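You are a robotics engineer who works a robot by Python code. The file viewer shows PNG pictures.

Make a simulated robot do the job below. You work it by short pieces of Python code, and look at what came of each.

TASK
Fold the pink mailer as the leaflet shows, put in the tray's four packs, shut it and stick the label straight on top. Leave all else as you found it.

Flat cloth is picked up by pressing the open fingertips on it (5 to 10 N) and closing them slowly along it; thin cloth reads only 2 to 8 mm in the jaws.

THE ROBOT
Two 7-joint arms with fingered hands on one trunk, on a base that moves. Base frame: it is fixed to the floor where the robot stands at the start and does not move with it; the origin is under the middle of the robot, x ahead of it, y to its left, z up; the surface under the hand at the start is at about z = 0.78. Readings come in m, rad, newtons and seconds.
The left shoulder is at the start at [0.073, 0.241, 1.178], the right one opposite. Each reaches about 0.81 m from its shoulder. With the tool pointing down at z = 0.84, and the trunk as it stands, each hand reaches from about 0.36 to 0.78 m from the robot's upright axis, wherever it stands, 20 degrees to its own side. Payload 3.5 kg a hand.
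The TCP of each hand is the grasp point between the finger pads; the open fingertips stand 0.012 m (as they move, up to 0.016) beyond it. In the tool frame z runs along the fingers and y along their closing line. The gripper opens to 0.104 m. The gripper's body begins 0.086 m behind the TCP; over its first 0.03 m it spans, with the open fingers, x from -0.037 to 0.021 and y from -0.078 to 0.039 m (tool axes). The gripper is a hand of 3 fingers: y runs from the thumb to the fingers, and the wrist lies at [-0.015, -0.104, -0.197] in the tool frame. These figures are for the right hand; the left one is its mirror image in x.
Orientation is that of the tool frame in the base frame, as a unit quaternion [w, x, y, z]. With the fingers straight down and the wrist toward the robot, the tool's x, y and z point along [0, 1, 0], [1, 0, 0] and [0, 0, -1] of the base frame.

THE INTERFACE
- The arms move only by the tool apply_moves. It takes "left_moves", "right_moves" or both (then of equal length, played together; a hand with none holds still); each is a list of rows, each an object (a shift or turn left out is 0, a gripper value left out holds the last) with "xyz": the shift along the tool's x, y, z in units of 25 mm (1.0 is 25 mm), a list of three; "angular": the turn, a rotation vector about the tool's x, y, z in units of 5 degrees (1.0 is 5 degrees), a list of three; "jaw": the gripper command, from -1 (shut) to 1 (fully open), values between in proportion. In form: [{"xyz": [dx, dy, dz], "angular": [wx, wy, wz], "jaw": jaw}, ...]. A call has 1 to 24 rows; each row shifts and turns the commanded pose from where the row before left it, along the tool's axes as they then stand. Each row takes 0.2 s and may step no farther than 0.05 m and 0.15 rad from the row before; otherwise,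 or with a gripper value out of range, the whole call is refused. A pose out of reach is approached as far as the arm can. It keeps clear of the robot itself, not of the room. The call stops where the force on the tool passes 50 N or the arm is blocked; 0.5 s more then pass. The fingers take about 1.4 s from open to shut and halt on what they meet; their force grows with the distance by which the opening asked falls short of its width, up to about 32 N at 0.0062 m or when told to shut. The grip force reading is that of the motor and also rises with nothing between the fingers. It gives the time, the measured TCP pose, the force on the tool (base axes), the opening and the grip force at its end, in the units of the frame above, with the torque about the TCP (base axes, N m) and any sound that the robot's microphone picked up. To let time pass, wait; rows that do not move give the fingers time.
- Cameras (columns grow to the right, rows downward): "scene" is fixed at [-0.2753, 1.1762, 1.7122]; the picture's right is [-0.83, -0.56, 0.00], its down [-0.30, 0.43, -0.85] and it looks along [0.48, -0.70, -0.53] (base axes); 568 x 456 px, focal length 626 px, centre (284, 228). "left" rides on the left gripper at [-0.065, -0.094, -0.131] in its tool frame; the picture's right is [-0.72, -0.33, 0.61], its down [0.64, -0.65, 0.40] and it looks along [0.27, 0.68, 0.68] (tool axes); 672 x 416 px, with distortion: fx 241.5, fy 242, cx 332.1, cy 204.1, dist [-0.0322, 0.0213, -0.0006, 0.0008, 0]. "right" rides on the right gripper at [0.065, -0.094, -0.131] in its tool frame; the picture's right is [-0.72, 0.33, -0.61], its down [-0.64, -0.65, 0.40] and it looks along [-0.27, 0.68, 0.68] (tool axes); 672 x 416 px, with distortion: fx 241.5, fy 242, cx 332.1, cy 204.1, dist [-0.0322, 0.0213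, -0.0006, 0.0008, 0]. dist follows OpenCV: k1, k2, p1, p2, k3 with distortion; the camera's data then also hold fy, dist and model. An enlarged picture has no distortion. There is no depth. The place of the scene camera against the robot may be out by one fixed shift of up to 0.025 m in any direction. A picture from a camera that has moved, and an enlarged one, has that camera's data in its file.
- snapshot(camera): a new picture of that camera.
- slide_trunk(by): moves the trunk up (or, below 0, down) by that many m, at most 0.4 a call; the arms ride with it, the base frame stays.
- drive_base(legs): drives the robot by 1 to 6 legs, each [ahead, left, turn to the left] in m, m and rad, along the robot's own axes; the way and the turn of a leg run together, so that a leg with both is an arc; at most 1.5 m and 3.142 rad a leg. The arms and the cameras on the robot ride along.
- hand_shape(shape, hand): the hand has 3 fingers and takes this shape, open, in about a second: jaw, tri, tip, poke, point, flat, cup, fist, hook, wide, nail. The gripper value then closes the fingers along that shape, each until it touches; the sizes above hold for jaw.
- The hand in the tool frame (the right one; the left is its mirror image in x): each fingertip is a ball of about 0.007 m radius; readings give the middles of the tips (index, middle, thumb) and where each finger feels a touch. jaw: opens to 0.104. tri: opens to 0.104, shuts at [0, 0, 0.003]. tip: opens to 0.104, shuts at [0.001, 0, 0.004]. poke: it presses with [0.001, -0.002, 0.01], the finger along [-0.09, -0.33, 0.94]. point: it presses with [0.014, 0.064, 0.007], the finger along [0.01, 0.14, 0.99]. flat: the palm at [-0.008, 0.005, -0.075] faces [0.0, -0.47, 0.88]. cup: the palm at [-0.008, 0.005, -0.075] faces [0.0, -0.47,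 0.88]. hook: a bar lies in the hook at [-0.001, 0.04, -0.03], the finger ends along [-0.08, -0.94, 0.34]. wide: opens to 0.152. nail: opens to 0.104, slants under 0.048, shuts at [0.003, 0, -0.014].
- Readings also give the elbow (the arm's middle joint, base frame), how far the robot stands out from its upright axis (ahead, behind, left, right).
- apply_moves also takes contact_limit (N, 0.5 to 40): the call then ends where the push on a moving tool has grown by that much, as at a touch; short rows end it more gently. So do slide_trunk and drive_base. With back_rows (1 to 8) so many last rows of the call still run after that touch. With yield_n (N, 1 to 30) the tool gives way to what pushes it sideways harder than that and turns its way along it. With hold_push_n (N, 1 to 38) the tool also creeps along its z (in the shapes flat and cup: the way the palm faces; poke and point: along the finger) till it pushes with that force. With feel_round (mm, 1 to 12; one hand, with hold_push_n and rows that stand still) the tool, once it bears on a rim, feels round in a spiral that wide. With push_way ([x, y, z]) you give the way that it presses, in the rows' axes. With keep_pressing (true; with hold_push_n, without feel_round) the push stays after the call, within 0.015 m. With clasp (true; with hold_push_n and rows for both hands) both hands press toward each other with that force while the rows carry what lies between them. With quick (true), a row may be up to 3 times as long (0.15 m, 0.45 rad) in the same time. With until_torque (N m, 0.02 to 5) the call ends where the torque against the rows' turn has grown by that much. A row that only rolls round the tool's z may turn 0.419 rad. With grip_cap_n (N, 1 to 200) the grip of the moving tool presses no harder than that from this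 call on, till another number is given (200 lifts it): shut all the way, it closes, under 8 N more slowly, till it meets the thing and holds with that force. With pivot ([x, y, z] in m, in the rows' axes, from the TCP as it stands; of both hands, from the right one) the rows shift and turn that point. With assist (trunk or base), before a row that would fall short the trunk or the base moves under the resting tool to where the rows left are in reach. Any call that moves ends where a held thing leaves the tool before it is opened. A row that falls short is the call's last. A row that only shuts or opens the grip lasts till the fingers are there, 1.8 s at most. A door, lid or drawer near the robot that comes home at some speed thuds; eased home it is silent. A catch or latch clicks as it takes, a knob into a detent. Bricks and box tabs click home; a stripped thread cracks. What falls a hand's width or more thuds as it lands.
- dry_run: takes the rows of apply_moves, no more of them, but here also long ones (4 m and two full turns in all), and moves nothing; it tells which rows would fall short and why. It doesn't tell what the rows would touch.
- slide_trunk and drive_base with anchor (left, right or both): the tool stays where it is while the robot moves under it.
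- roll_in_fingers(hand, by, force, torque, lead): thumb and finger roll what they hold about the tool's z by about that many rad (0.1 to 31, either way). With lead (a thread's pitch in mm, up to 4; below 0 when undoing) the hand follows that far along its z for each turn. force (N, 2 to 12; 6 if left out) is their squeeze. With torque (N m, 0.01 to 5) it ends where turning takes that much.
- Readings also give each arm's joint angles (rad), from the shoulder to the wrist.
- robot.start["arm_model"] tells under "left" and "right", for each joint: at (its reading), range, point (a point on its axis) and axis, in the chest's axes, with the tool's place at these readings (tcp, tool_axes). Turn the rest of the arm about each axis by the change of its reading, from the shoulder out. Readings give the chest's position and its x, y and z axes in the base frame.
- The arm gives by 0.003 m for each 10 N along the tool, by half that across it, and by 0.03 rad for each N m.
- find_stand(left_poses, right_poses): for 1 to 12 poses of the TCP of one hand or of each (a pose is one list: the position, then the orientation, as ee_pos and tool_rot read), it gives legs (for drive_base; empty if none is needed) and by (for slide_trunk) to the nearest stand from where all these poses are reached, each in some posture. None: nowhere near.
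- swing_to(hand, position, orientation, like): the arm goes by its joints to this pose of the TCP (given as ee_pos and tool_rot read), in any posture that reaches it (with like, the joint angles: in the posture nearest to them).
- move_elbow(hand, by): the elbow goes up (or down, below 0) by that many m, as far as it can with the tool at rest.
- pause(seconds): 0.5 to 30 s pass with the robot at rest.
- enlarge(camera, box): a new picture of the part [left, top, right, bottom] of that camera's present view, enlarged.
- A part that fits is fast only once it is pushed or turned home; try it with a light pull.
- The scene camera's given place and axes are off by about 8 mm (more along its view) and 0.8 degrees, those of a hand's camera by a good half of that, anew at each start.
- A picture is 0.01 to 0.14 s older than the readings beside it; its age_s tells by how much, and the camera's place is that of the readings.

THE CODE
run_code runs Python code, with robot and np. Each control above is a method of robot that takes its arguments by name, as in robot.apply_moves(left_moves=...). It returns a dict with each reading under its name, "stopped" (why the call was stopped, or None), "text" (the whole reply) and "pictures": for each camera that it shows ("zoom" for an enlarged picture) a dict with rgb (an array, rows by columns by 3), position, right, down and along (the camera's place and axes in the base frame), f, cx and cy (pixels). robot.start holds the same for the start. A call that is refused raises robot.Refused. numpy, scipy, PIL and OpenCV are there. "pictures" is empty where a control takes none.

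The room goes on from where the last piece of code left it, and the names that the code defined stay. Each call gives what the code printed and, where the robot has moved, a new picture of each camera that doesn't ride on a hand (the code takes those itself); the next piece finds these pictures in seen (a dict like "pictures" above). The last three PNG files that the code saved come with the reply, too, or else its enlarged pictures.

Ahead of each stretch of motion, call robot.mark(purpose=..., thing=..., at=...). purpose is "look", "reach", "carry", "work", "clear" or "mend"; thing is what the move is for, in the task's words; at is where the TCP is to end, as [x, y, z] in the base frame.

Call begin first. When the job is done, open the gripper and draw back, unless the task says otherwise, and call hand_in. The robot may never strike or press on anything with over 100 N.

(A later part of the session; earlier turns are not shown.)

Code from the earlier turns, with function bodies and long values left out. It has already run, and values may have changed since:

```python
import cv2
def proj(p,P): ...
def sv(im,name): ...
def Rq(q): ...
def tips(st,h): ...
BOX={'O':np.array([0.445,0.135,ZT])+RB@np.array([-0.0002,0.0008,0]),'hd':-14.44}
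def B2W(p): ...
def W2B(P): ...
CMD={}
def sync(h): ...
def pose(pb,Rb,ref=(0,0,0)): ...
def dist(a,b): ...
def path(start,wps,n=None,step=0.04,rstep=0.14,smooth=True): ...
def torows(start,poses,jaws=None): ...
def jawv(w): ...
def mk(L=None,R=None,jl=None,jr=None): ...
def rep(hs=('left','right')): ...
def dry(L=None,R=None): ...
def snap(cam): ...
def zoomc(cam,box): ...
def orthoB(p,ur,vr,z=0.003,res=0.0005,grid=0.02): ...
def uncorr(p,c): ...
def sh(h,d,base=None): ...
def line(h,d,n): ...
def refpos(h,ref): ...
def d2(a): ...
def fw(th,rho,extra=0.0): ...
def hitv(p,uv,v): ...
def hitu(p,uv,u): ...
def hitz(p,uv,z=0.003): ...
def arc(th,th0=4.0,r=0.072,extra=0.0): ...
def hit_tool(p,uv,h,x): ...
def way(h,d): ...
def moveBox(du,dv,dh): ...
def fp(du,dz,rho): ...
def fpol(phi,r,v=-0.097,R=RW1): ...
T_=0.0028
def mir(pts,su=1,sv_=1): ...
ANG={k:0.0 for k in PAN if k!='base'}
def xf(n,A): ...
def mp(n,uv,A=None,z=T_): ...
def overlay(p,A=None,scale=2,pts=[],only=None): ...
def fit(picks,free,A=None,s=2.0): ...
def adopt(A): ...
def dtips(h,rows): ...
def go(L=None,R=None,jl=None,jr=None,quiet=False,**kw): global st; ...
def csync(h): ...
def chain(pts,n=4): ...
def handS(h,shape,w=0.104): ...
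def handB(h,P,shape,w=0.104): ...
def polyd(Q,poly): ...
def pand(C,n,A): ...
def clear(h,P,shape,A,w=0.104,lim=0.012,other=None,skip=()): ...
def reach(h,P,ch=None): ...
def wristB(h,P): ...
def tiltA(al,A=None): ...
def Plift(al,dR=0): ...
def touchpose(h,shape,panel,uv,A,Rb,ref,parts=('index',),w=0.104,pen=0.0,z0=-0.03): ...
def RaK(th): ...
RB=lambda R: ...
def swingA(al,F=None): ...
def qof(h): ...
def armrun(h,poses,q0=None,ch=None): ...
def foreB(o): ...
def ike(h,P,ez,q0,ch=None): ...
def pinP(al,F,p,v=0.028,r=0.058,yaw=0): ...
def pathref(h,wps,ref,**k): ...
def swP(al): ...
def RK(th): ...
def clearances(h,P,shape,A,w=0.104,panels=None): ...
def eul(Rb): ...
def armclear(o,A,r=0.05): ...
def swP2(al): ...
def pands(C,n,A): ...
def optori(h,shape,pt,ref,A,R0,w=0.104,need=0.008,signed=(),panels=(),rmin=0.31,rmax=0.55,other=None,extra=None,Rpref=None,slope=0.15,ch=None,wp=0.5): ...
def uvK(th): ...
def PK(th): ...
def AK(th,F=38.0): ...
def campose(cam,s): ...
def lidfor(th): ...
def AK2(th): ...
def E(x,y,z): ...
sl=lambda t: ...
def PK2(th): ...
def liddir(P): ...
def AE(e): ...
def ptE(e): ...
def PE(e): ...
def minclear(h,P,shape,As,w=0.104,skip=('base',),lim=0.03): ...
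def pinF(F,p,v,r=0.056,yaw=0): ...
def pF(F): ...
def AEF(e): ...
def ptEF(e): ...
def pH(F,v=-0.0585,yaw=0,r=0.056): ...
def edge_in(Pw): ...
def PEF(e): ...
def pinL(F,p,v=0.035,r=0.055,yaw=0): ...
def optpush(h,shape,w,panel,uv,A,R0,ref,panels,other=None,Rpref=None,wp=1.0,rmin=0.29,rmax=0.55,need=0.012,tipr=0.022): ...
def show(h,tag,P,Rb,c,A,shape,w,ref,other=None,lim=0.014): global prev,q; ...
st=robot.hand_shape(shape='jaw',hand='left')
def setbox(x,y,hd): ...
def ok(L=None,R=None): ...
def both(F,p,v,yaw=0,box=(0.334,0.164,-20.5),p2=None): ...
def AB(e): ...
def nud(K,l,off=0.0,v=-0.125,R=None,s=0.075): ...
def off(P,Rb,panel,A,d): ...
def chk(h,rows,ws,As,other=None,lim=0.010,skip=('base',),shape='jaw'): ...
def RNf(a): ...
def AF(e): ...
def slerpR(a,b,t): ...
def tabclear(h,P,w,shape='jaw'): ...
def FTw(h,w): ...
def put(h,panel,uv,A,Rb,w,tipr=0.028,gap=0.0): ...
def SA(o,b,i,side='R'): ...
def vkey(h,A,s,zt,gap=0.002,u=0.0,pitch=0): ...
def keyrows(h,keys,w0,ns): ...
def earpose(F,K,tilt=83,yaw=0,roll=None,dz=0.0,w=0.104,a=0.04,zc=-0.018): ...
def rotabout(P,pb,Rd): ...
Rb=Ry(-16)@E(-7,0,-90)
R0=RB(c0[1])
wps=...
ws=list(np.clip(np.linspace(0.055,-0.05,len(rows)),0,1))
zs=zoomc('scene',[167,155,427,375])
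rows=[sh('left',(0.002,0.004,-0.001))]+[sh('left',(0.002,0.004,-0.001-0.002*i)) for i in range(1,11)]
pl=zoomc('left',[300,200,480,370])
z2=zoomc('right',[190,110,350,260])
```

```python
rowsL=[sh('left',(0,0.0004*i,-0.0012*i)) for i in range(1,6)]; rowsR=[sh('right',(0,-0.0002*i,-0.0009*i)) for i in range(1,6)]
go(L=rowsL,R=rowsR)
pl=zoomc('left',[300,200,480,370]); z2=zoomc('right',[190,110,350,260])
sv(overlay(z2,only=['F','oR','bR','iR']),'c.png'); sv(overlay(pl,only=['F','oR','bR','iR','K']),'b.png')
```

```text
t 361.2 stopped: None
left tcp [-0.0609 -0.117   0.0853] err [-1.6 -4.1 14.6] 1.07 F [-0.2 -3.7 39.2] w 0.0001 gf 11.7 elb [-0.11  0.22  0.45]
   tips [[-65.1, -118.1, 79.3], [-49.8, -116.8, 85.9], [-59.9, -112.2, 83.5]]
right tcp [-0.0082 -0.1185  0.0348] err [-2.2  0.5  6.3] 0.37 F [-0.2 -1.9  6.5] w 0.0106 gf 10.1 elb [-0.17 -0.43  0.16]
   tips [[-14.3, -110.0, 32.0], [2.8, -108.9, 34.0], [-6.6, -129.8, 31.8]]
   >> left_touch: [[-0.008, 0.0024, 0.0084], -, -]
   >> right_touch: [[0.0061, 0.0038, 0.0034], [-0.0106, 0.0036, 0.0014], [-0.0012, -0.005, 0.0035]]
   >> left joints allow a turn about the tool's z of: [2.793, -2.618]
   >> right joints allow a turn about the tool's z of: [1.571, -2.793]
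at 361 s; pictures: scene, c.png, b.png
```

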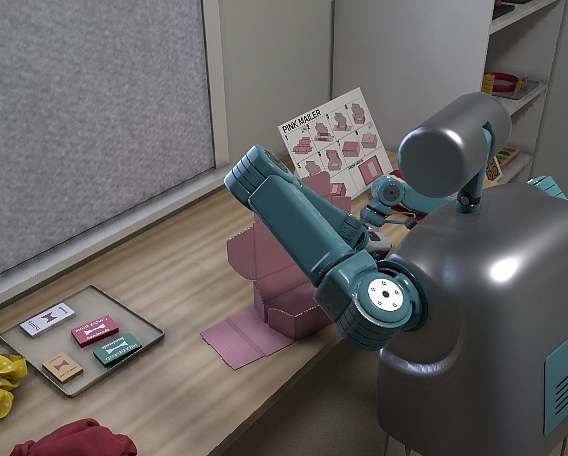

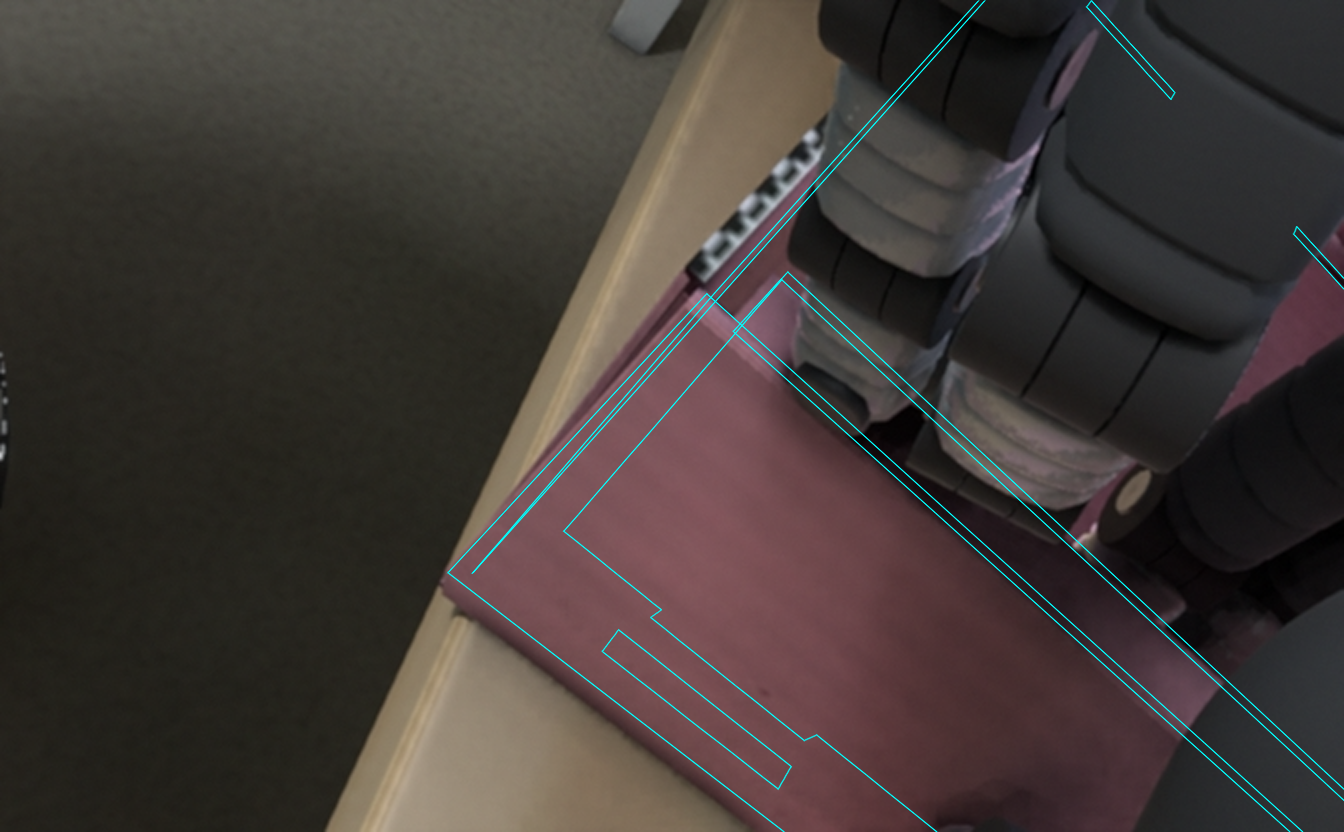

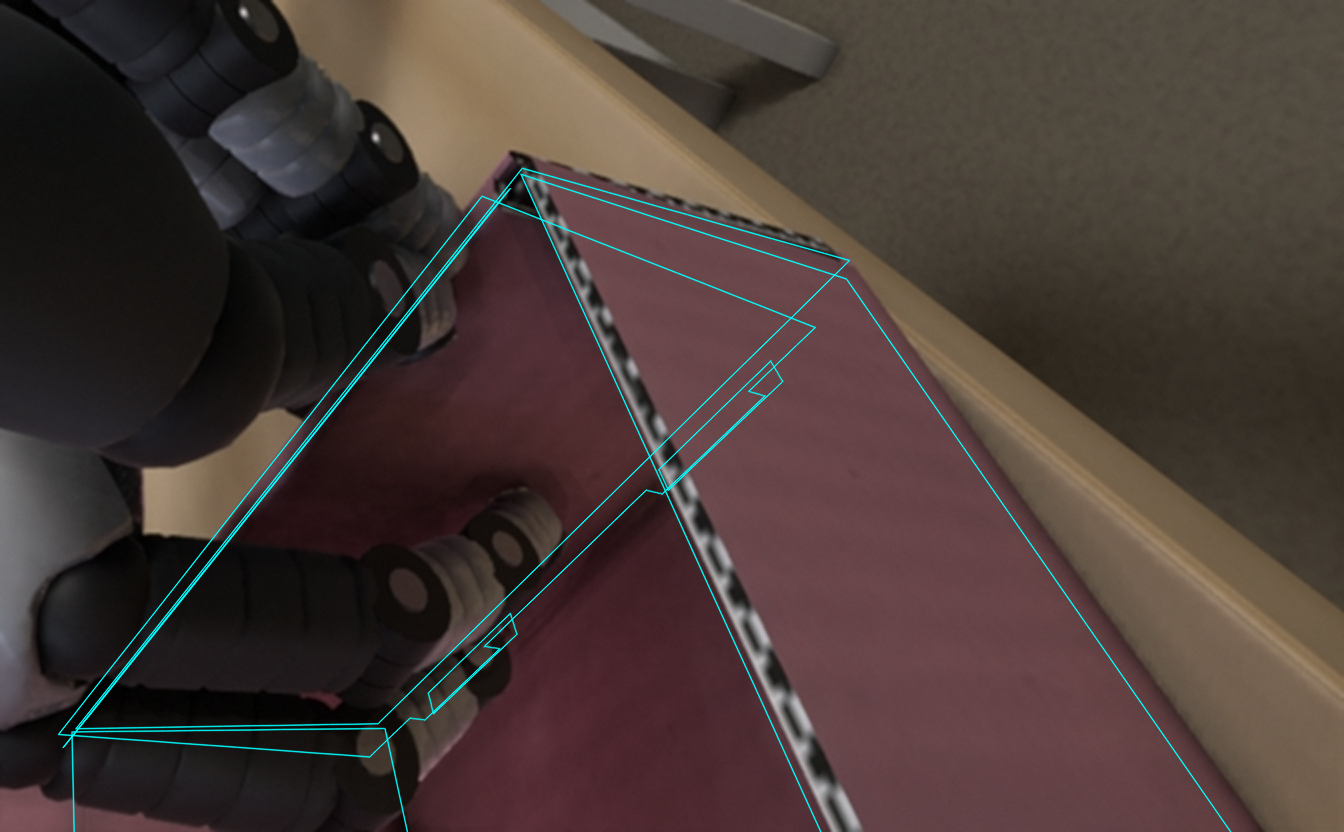

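```python
c=proj(snap('left'),B2W((-0.078,-0.12,0.076))); print(c)
za=zoomc('left',[int(c[0])-28,int(c[1])-20,int(c[0])+28,int(c[1])+20])
c=proj(snap('left'),B2W((0.0,-0.115,0.003))); print(c)
zb=zoomc('left',[int(c[0])-50,int(c[1])-35,int(c[0])+50,int(c[1])+35])
c=proj(snap('right'),B2W((-0.078,-0.12,0.076))); print(c)
zc=zoomc('right',[int(c[0])-28,int(c[1])-20,int(c[0])+28,int(c[1])+20])
def gam(z,g=0.6,s=2): return cv2.resize((255*(z['rgb']/255.)**g).astype(np.uint8),None,fx=s,fy=s,interpolation=cv2.INTER_CUBIC)
sv(gam(za),'a.png'); sv(gam(zb,0.45),'b.png'); sv(gam(zc),'c.png'); print(st['text'][-600:])
```

```text
[356.0521 238.5157]
[372.9519 315.8962]
[282.7145 162.0418]
ight_touch: [[0.0061, 0.0038, 0.0034], [-0.0106, 0.0036, 0.0014], [-0.0012, -0.005, 0.0035]]
right_joint angles: [0.887, 0.679, -0.756, 1.93, 1.339, -1.361, -0.585]
right_elbow: [0.0245, -0.1805, 0.9356]
left joints allow a turn about the tool's z of: [2.793, -2.618]
right joints allow a turn about the tool's z of: [1.571, -2.793]
trunk travel left (down, up): [-0.212, 0.542]
robot x, y, heading: [-0.1246, 0.2878, -0.263]
stands out: [0.509, 0.24, 0.307, 0.49]
chest position: [-0.0544, 0.2679, 1.118]
chest axes: [[0.9456, -0.2521, -0.2054], [0.2576, 0.9663, -0.0001], [0.1985, -0.0528, 0.9787]]
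at 361 s; pictures: a.png, b.png, c.png
```

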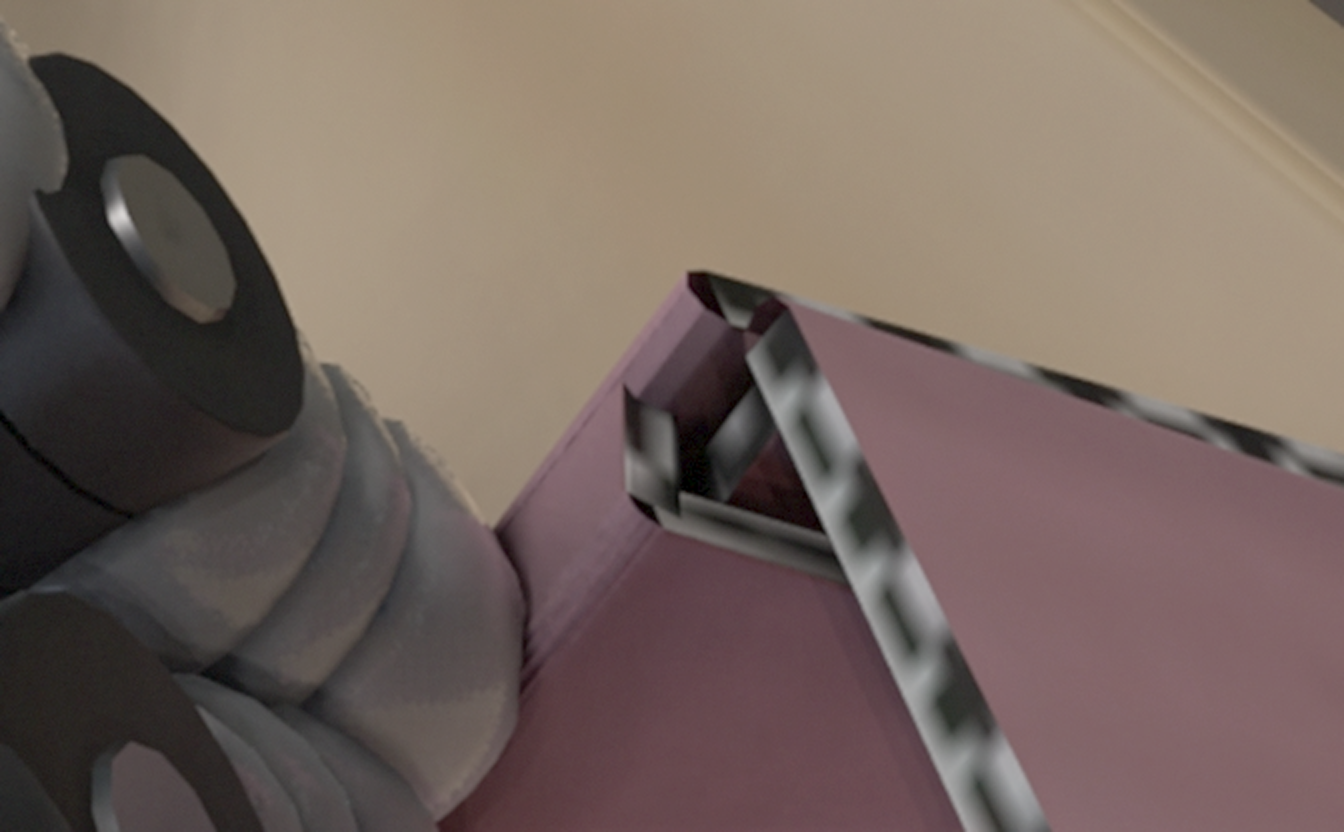

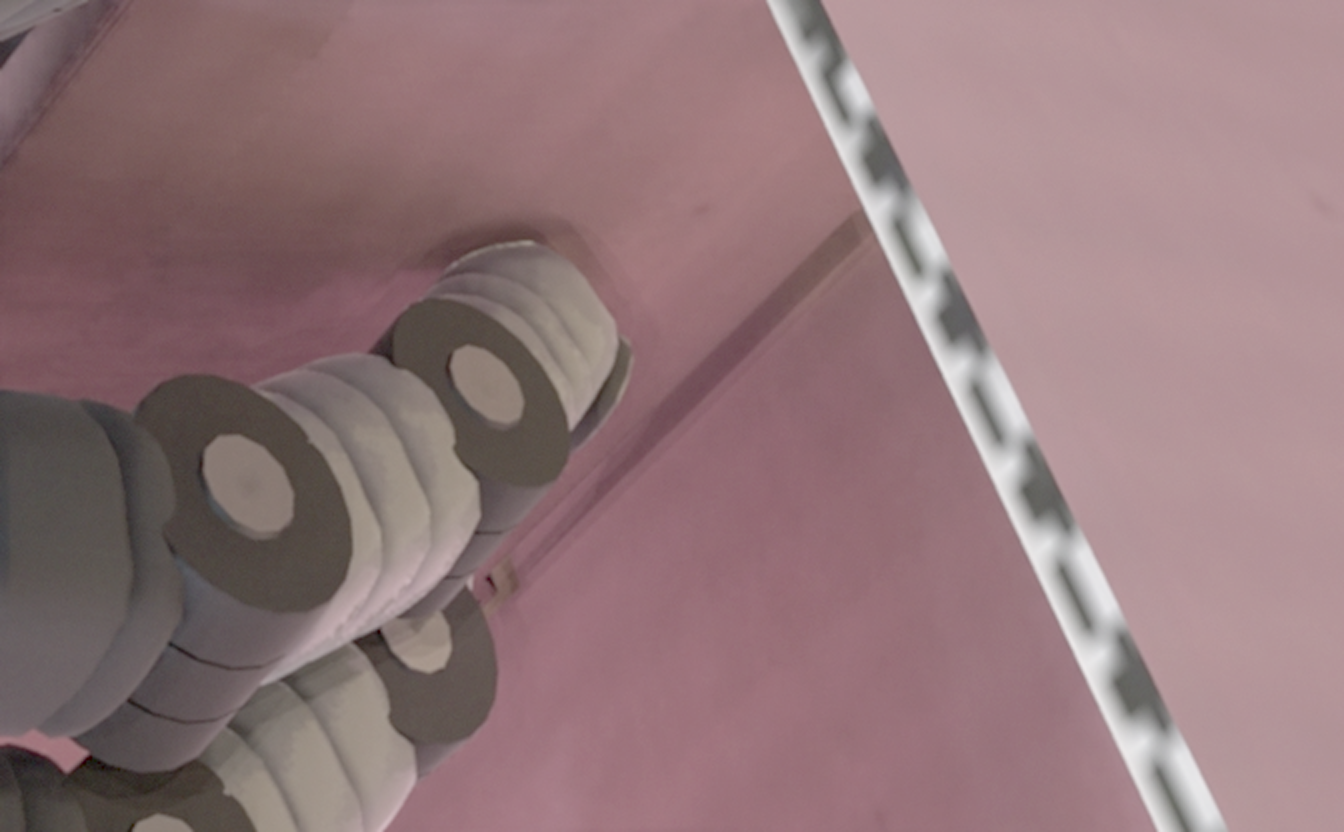

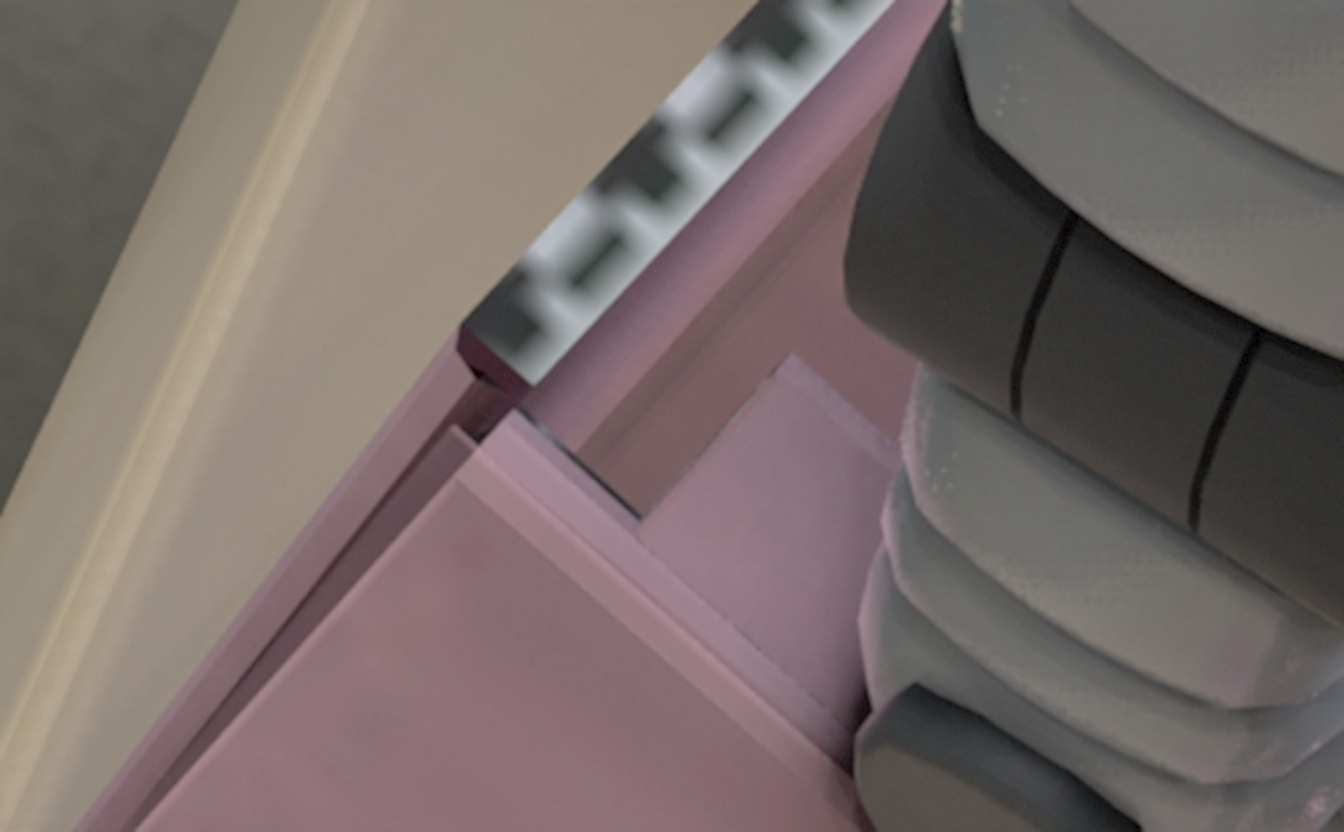

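```python
def J(z,p): 
    p=np.array(p,float); return np.array([(proj(z,B2W(p+d))-proj(z,B2W(p)))*2 for d in np.eye(3)*0.001]).T
Ja=J(za,(-0.076,-0.12,0.076)); print(Ja)
s=np.linalg.solve(Ja[:,1:],np.array([3,105.])); print('bridge dv,dz',s,np.degrees(np.arctan2(s[0],s[1])))
s=np.linalg.solve(Ja[:,1:],np.array([180,55.])); print('inner',s,np.degrees(np.arctan2(s[0],-s[1])))
Jc=J(zc,(-0.076,-0.12,0.076)); s=np.linalg.solve(Jc[:,1:],np.array([775-638,372-520.])); print('bridge (right cam)',s,np.degrees(np.arctan2(s[0],s[1])))
for z,pxs in((za,[(625,387),(628,492),(660,525)]),(zc,[(638,522),(775,372),(792,355)])):
    print([np.round(hitu(z,np.array(p)/2,-0.0762),4) for p in pxs])
R_=Rq(st['left_tool_rot']); print('L touch',W2B(np.array(st['left_ee_pos'])+R_@np.array([-0.008,0.0024,0.0084])))
```

```text
[[-16.5577   9.2531 -24.0926]
 [ 20.8373  21.7761  -6.6868]]
bridge dv,dz [5.4231 1.9583] 70.14514662467491
inner [ 0.2625 -7.3704] 2.039572537852932
bridge (right cam) [3.3735 4.1092] 39.384364583241044
[array([-0.0762, -0.1239,  0.0752]), array([-0.0762, -0.1183,  0.0772]), array([-0.0762, -0.1171,  0.0764])]
[array([-0.0762, -0.0994,  0.0503]), array([-0.0762, -0.0943,  0.0545]), array([-0.0762, -0.0946,  0.0558])]
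L touch [-0.0662 -0.1206  0.0753]
at 361 s; pictures: none, as the robot has not moved
```

```python
d=[(0.001,0,0.007),(0.001,0.0015,0.0135),(0.001,0.003,0.0135),(0.001,0.003,0.009),(0.001,0.003,0.005),(0.001,0.003,0.002),(0.001,0.003,0.0),(0.001,0.003,-0.001)]
go(L=[sh('left',x) for x in d])
R_=Rq(st['left_tool_rot']); print(st['right_ft_force'],st['right_gripper_width'])
za=zoomc('left',[328,218,384,258]); zb=zoomc('left',[322,280,422,350])
sv(gam(za),'a.png'); sv(gam(zb,0.45),'b.png')
```

```text
t 363.4 stopped: None
left tcp [-0.0614 -0.113   0.0869] err [-3.2 -3.  17.2] 0.69 F [-5.4  0.4 42.6] w 0.0001 gf 28.3 elb [-0.12  0.22  0.45]
   tips [[-66.3, -112.5, 82.2], [-50.3, -112.8, 87.4], [-58.1, -112.2, 86.3]]
   >> left_touch: [[-0.0079, 0.0011, 0.0084], -, -]
   >> right_touch: [[0.0061, 0.0055, 0.0029], [-0.0101, 0.0039, 0.001], [0.0005, -0.0045, 0.0034]]
   >> left joints allow a turn about the tool's z of: [2.793, -2.618]
[0.9, 0.2, 4.2] 0.0102
at 363 s; pictures: scene, a.png, b.png
```

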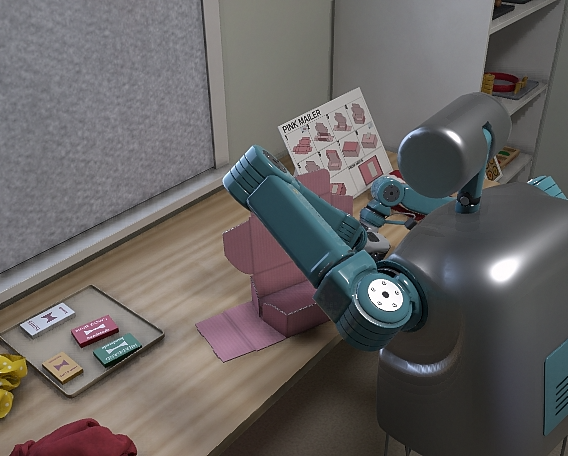

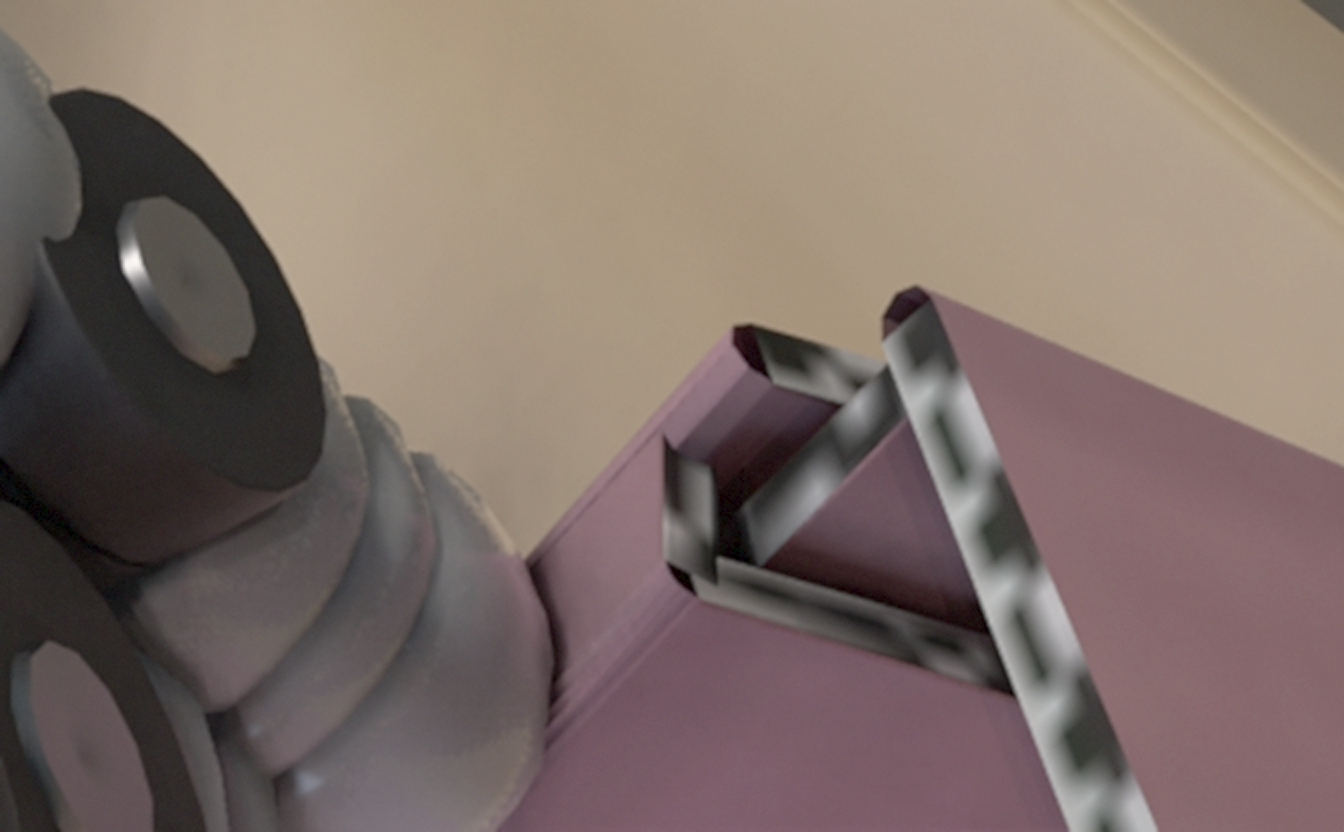

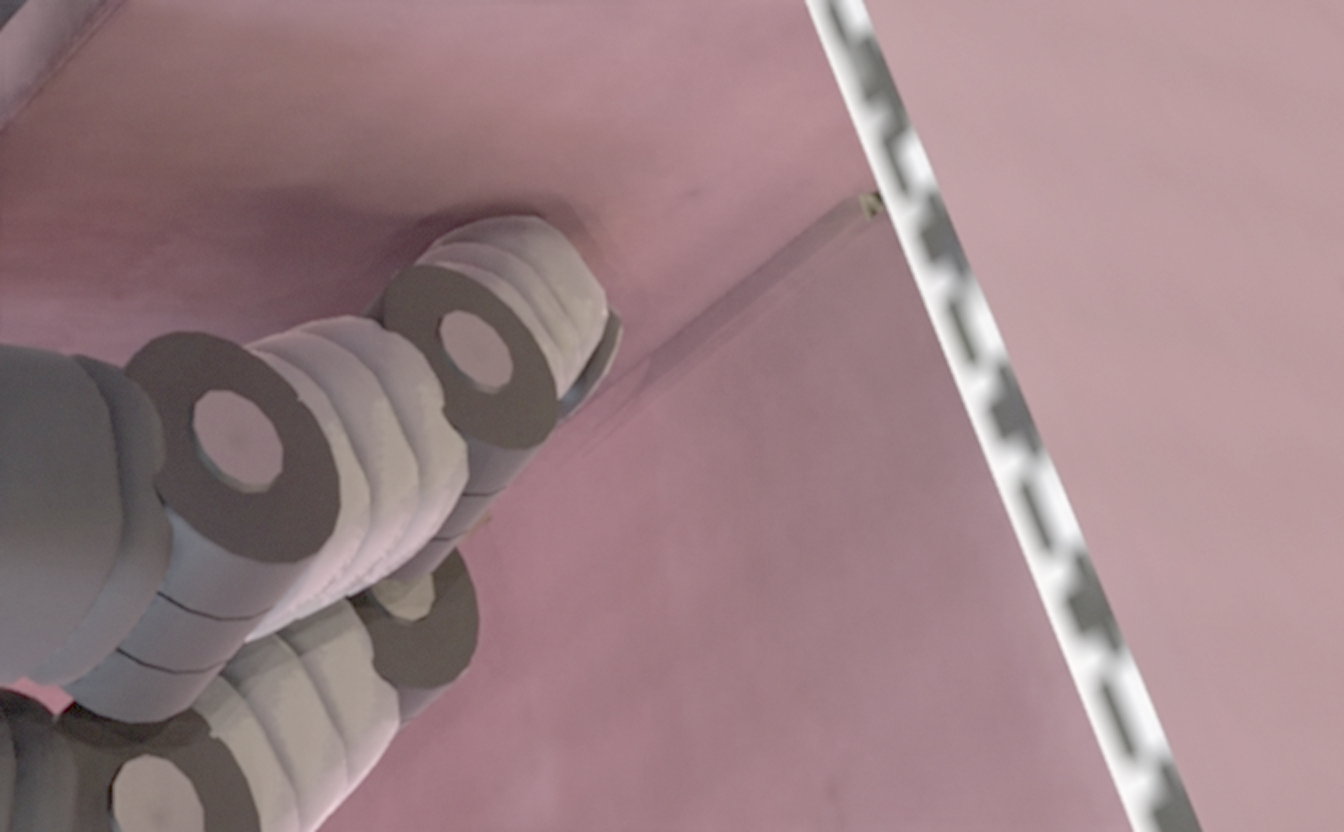

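```python
zs=zoomc('scene',[167,155,427,375]); pl=snap('left'); pr=snap('right')
sv(overlay(zs),'a.png'); sv(overlay(pl,only=['F','oR','bR','iR','K']),'b.png'); sv(overlay(pr,only=['F','oR','bR','iR','K']),'c.png')
```

```text
at 363 s; pictures: a.png, b.png, c.png
```

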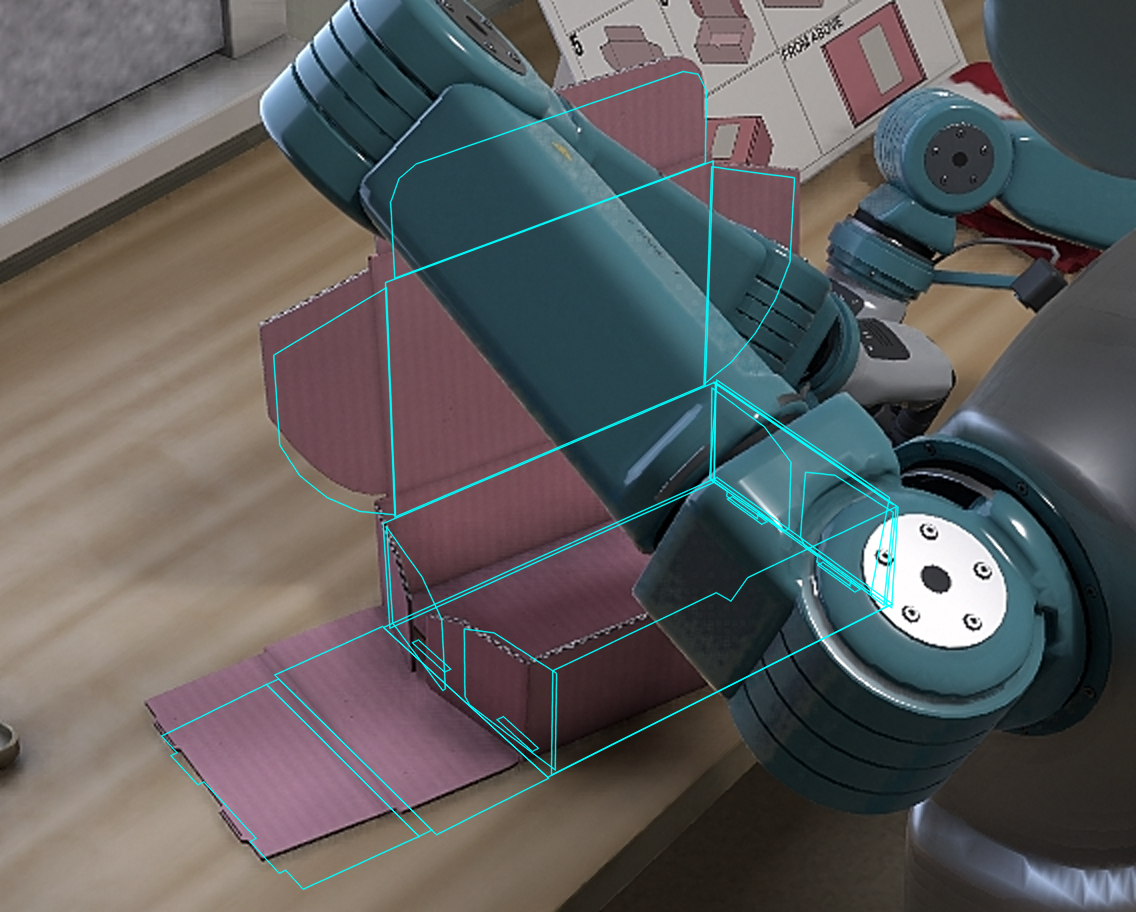

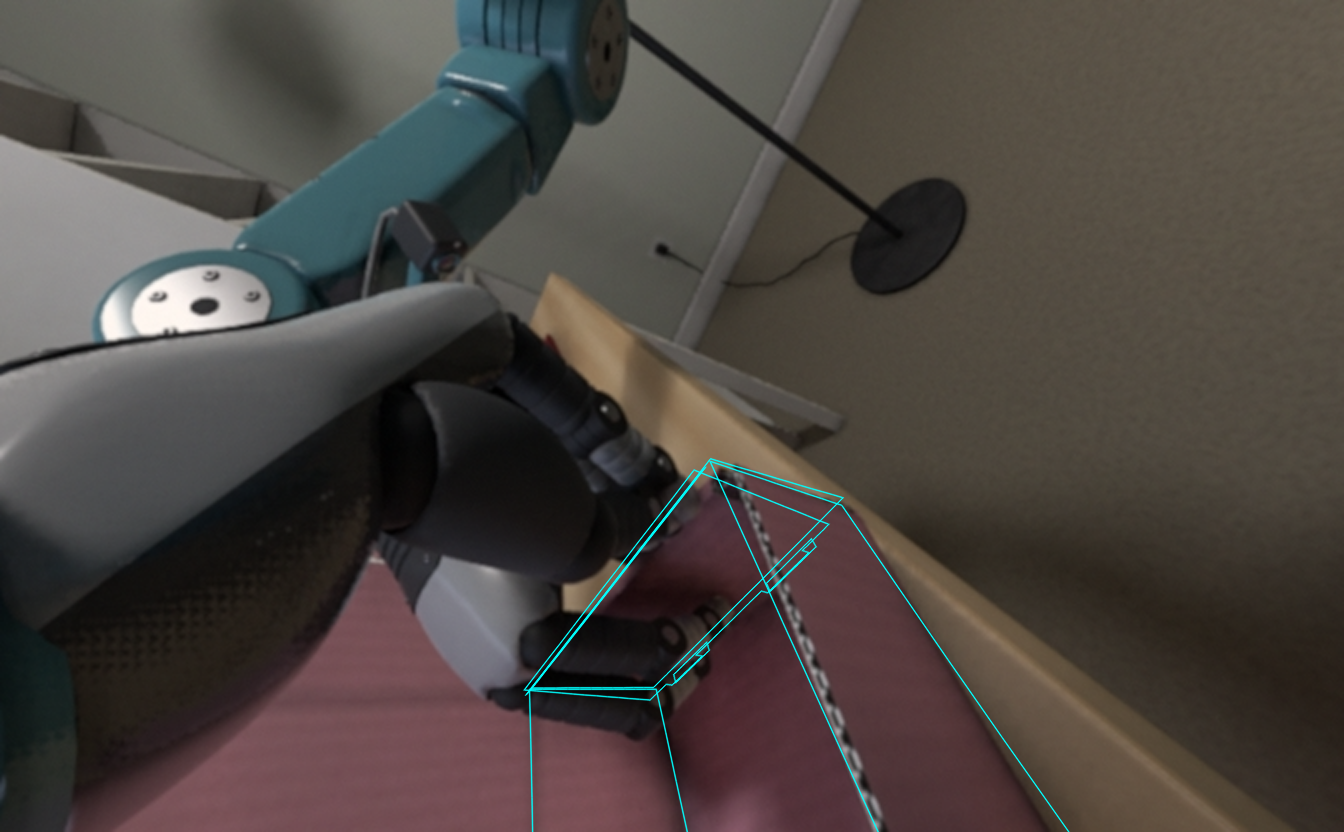

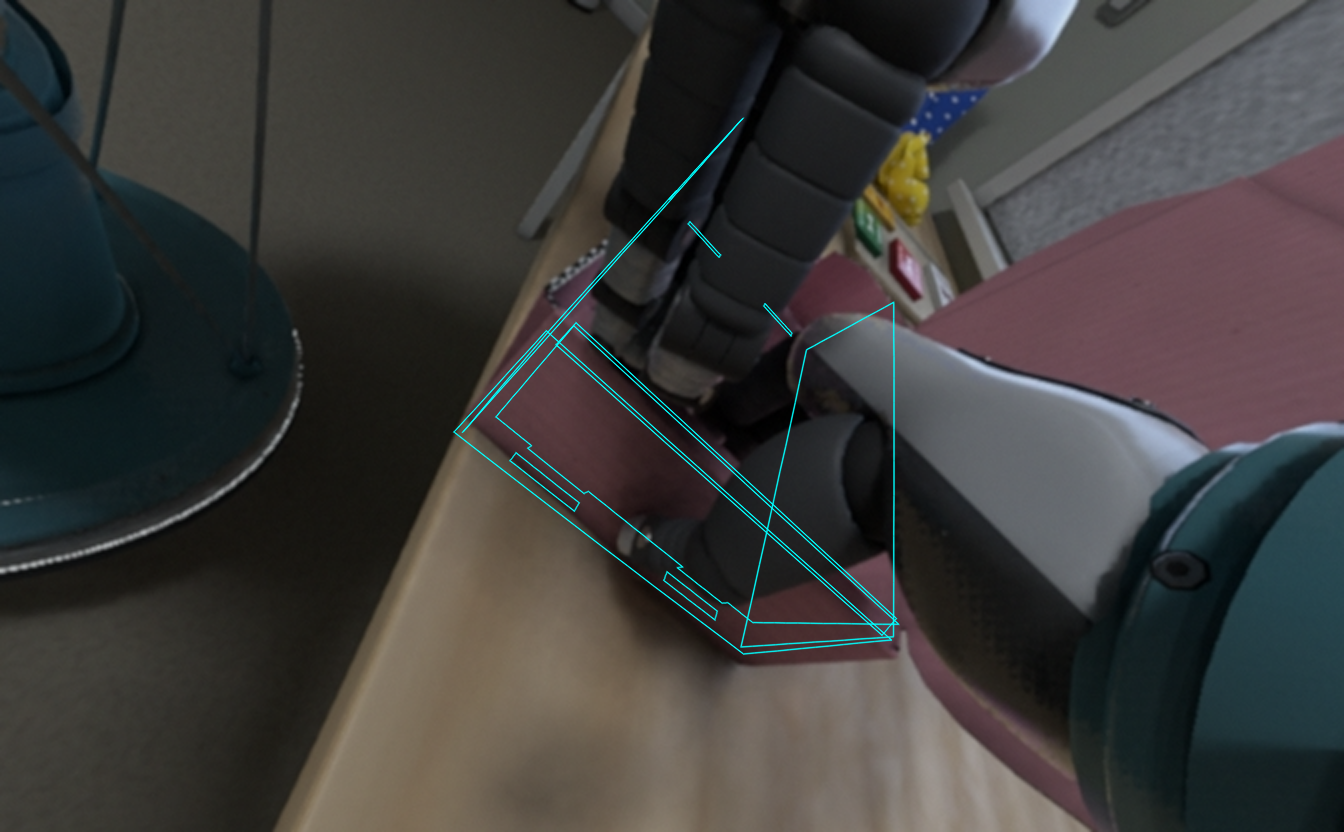

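```python
picks=[(zs,'iL',(0.073,0.2737),(146,703)),(zs,'iL',(-0.073,0.2737),(263,858)),(zs,'F',(-0.1522,0.121),(528,660)),(zs,'K',(0.153,0.121),(378,500)),(zs,'dL',(0.277,0.176),(260,325)),(zs,'dR',(0.277,-0.176),(799,170)),
 (za,'F',(-0.1522,-0.120,0),(930,300)),(za,'oR',(-0.0805,-0.197,T_/2),(750,345)),(za,'iR',(-0.0762,-0.205,T_/2),(690,573)),(pr,'oR',(0.0805,-0.197,0),(897,657)),(pr,'F',(-0.1522,-0.121,0),(545,291)),(pr,'oR',(-0.0805,-0.1245,0),(470,415))]
A=fit(picks,['du','dv','dh','F','K','lid','oR','bR'],dict(ANG,bR=70,iR=110)); A['iR']=271.5-A['oR']-A['bR']; adopt(A)
print(BOX); R_=Rq(st['left_tool_rot']); print('L touch',W2B(np.array(st['left_ee_pos'])+R_@np.array([-0.0079,0.0011,0.0084])),'apex',mp('iR',(0,-0.205),z=T_/2))
Ja=J(za,(-0.076,-0.12,0.076)); s=np.linalg.solve(Ja[:,1:],np.array([3,123.])); print('bridge',s,np.degrees(np.arctan2(s[0],s[1])))
print('peaks',mp('eFR',(-0.1462,-0.17)),mp('eKR',(0.1462,-0.17)))
rep()
sv(overlay(za,only=['F','oR','bR','iR','eFR']),'b.png'); sv(overlay(zs),'a.png')
```

```text
{'du': np.float64(8.0), 'dv': np.float64(-0.1), 'dh': np.float64(-4.8), 'F': np.float64(85.6), 'K': np.float64(87.2), 'lid': np.float64(-1.2), 'oR': np.float64(92.2), 'bR': np.float64(68.5)} res mm [-0.1 -0.9 -0.2  0.3 -1.1  0.6 -1.6  1.5 -1.5  0.2  0.   1.3 -1.4 -1.1  0.3 -0.  -0.3  0.6 -4.2  0.3 -1.7  1.  -5.7  2. ]
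{'O': array([0.3361, 0.1619, 0.78  ]), 'hd': np.float64(-24.966943145350726)}
L touch [-0.0647 -0.121   0.0768] apex [ 0.     -0.1142  0.0765]
bridge [5.6708 1.7651] 72.7109720952465
peaks [-0.0347 -0.1186  0.0717] [ 0.0328 -0.1186  0.0705]
t 363.4 stopped: None
left tcp [-0.0596 -0.1183  0.0869] err [-2.9 -3.3 17.2] 0.69 F [-5.4 -0.1 42.6] w 0.0001 gf 28.3 elb [-0.14  0.21  0.45]
   tips [[-64.5, -118.2, 82.2], [-48.6, -117.2, 87.4], [-56.3, -117.3, 86.3]]
right tcp [-0.0061 -0.1179  0.0343] err [-2.2  1.8  5.8] 0.35 F [0.7 0.6 4.2] w 0.0102 gf 10.5 elb [-0.14 -0.44  0.16]
   tips [[-12.2, -107.8, 30.9], [4.0, -107.4, 33.5], [-5.6, -128.6, 31.5]]
   >> left_touch: [[-0.0079, 0.0011, 0.0084], -, -]
   >> right_touch: [[0.0061, 0.0055, 0.0029], [-0.0101, 0.0039, 0.001], [0.0005, -0.0045, 0.0034]]
   >> left joints allow a turn about the tool's z of: [2.793, -2.618]
at 363 s; pictures: b.png, a.png
```

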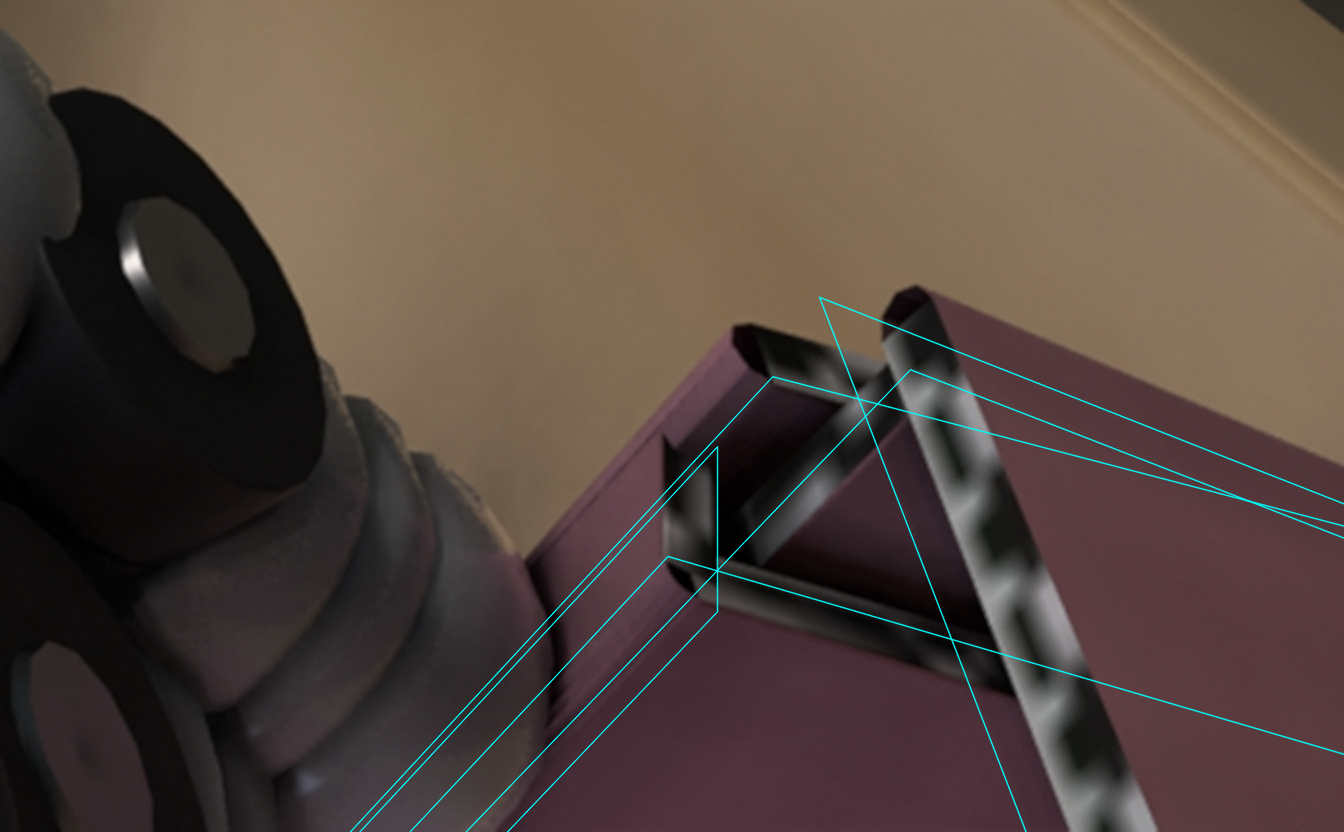

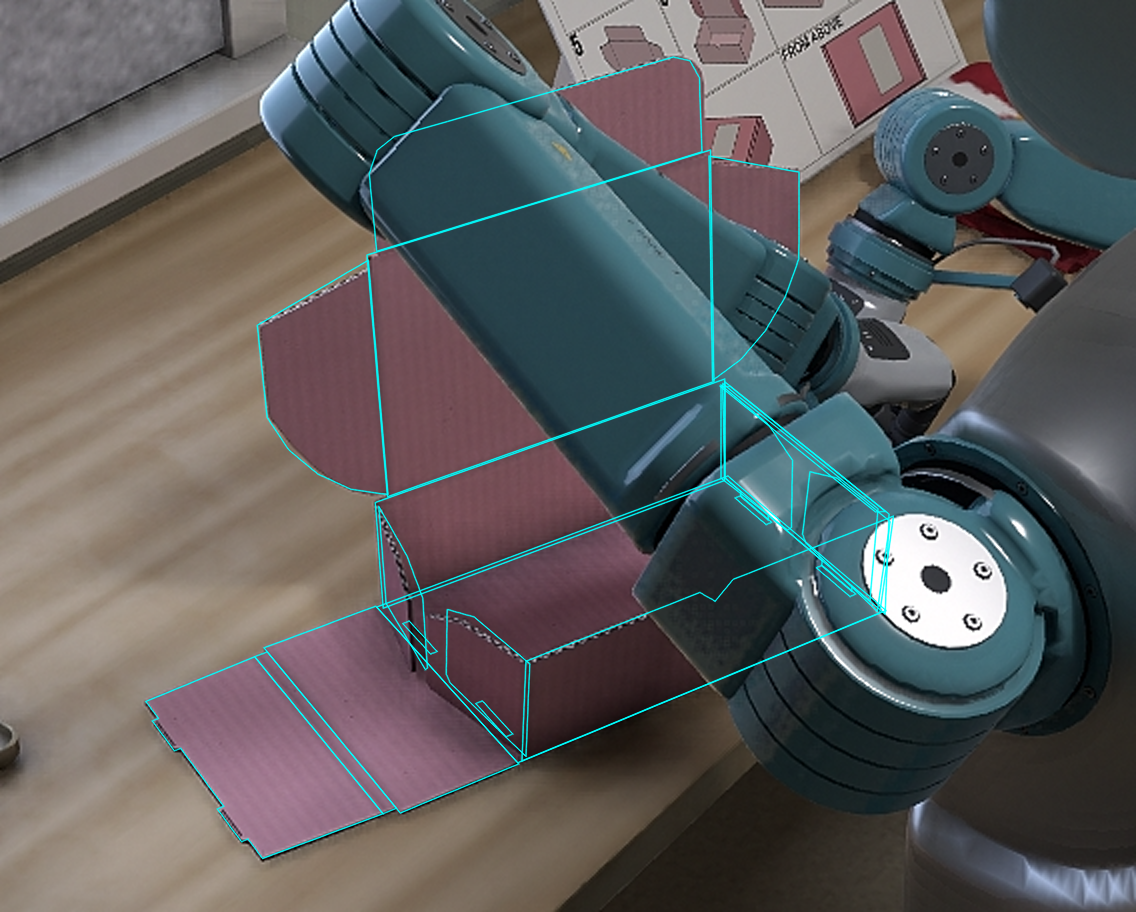

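```python
go(R=[CMD['right']],jr=-1,grip_cap_n=24,quiet=True)
robot.mark(purpose='mend',thing='top of the right side wall of the mailer',at=sh('left',(0,0.004,0.012))[0].tolist())
d=[(0,-0.001,0.009),(0,-0.002,0.018),(0,-0.002,0.026),(0.001,0.0005,0.028),(0.001,0.0025,0.027)]
go(L=[sh('left',x) for x in d])
za=zoomc('left',[330,218,386,278]); zs=zoomc('scene',[167,155,427,375]); print(st['right_ft_force'],st['right_gripper_width'])
sv(overlay(za,only=['F','oR','bR','iR']),'b.png'); sv(overlay(zs),'a.png')
```

```text
t 365.6 stopped: None
left tcp [-0.0566 -0.1134  0.0974] err [-0.9 -0.8  0.7] 0.54 F [ 0.9  0.3 -0.2] w 0.0001 gf 32.0 elb [-0.15  0.21  0.46]
   tips [[-61.5, -113.2, 92.7], [-44.9, -116.5, 96.6], [-55.1, -115.5, 98.7]]
   >> right_touch: [[0.0052, 0.0052, 0.0025], [-0.0099, 0.0045, 0.0015], [0.0003, -0.0054, 0.0021]]
   >> left joints allow a turn about the tool's z of: [6.283, -2.618]
[-0.3, 1.9, 4.5] 0.0089
at 366 s; pictures: scene, b.png, a.png
```

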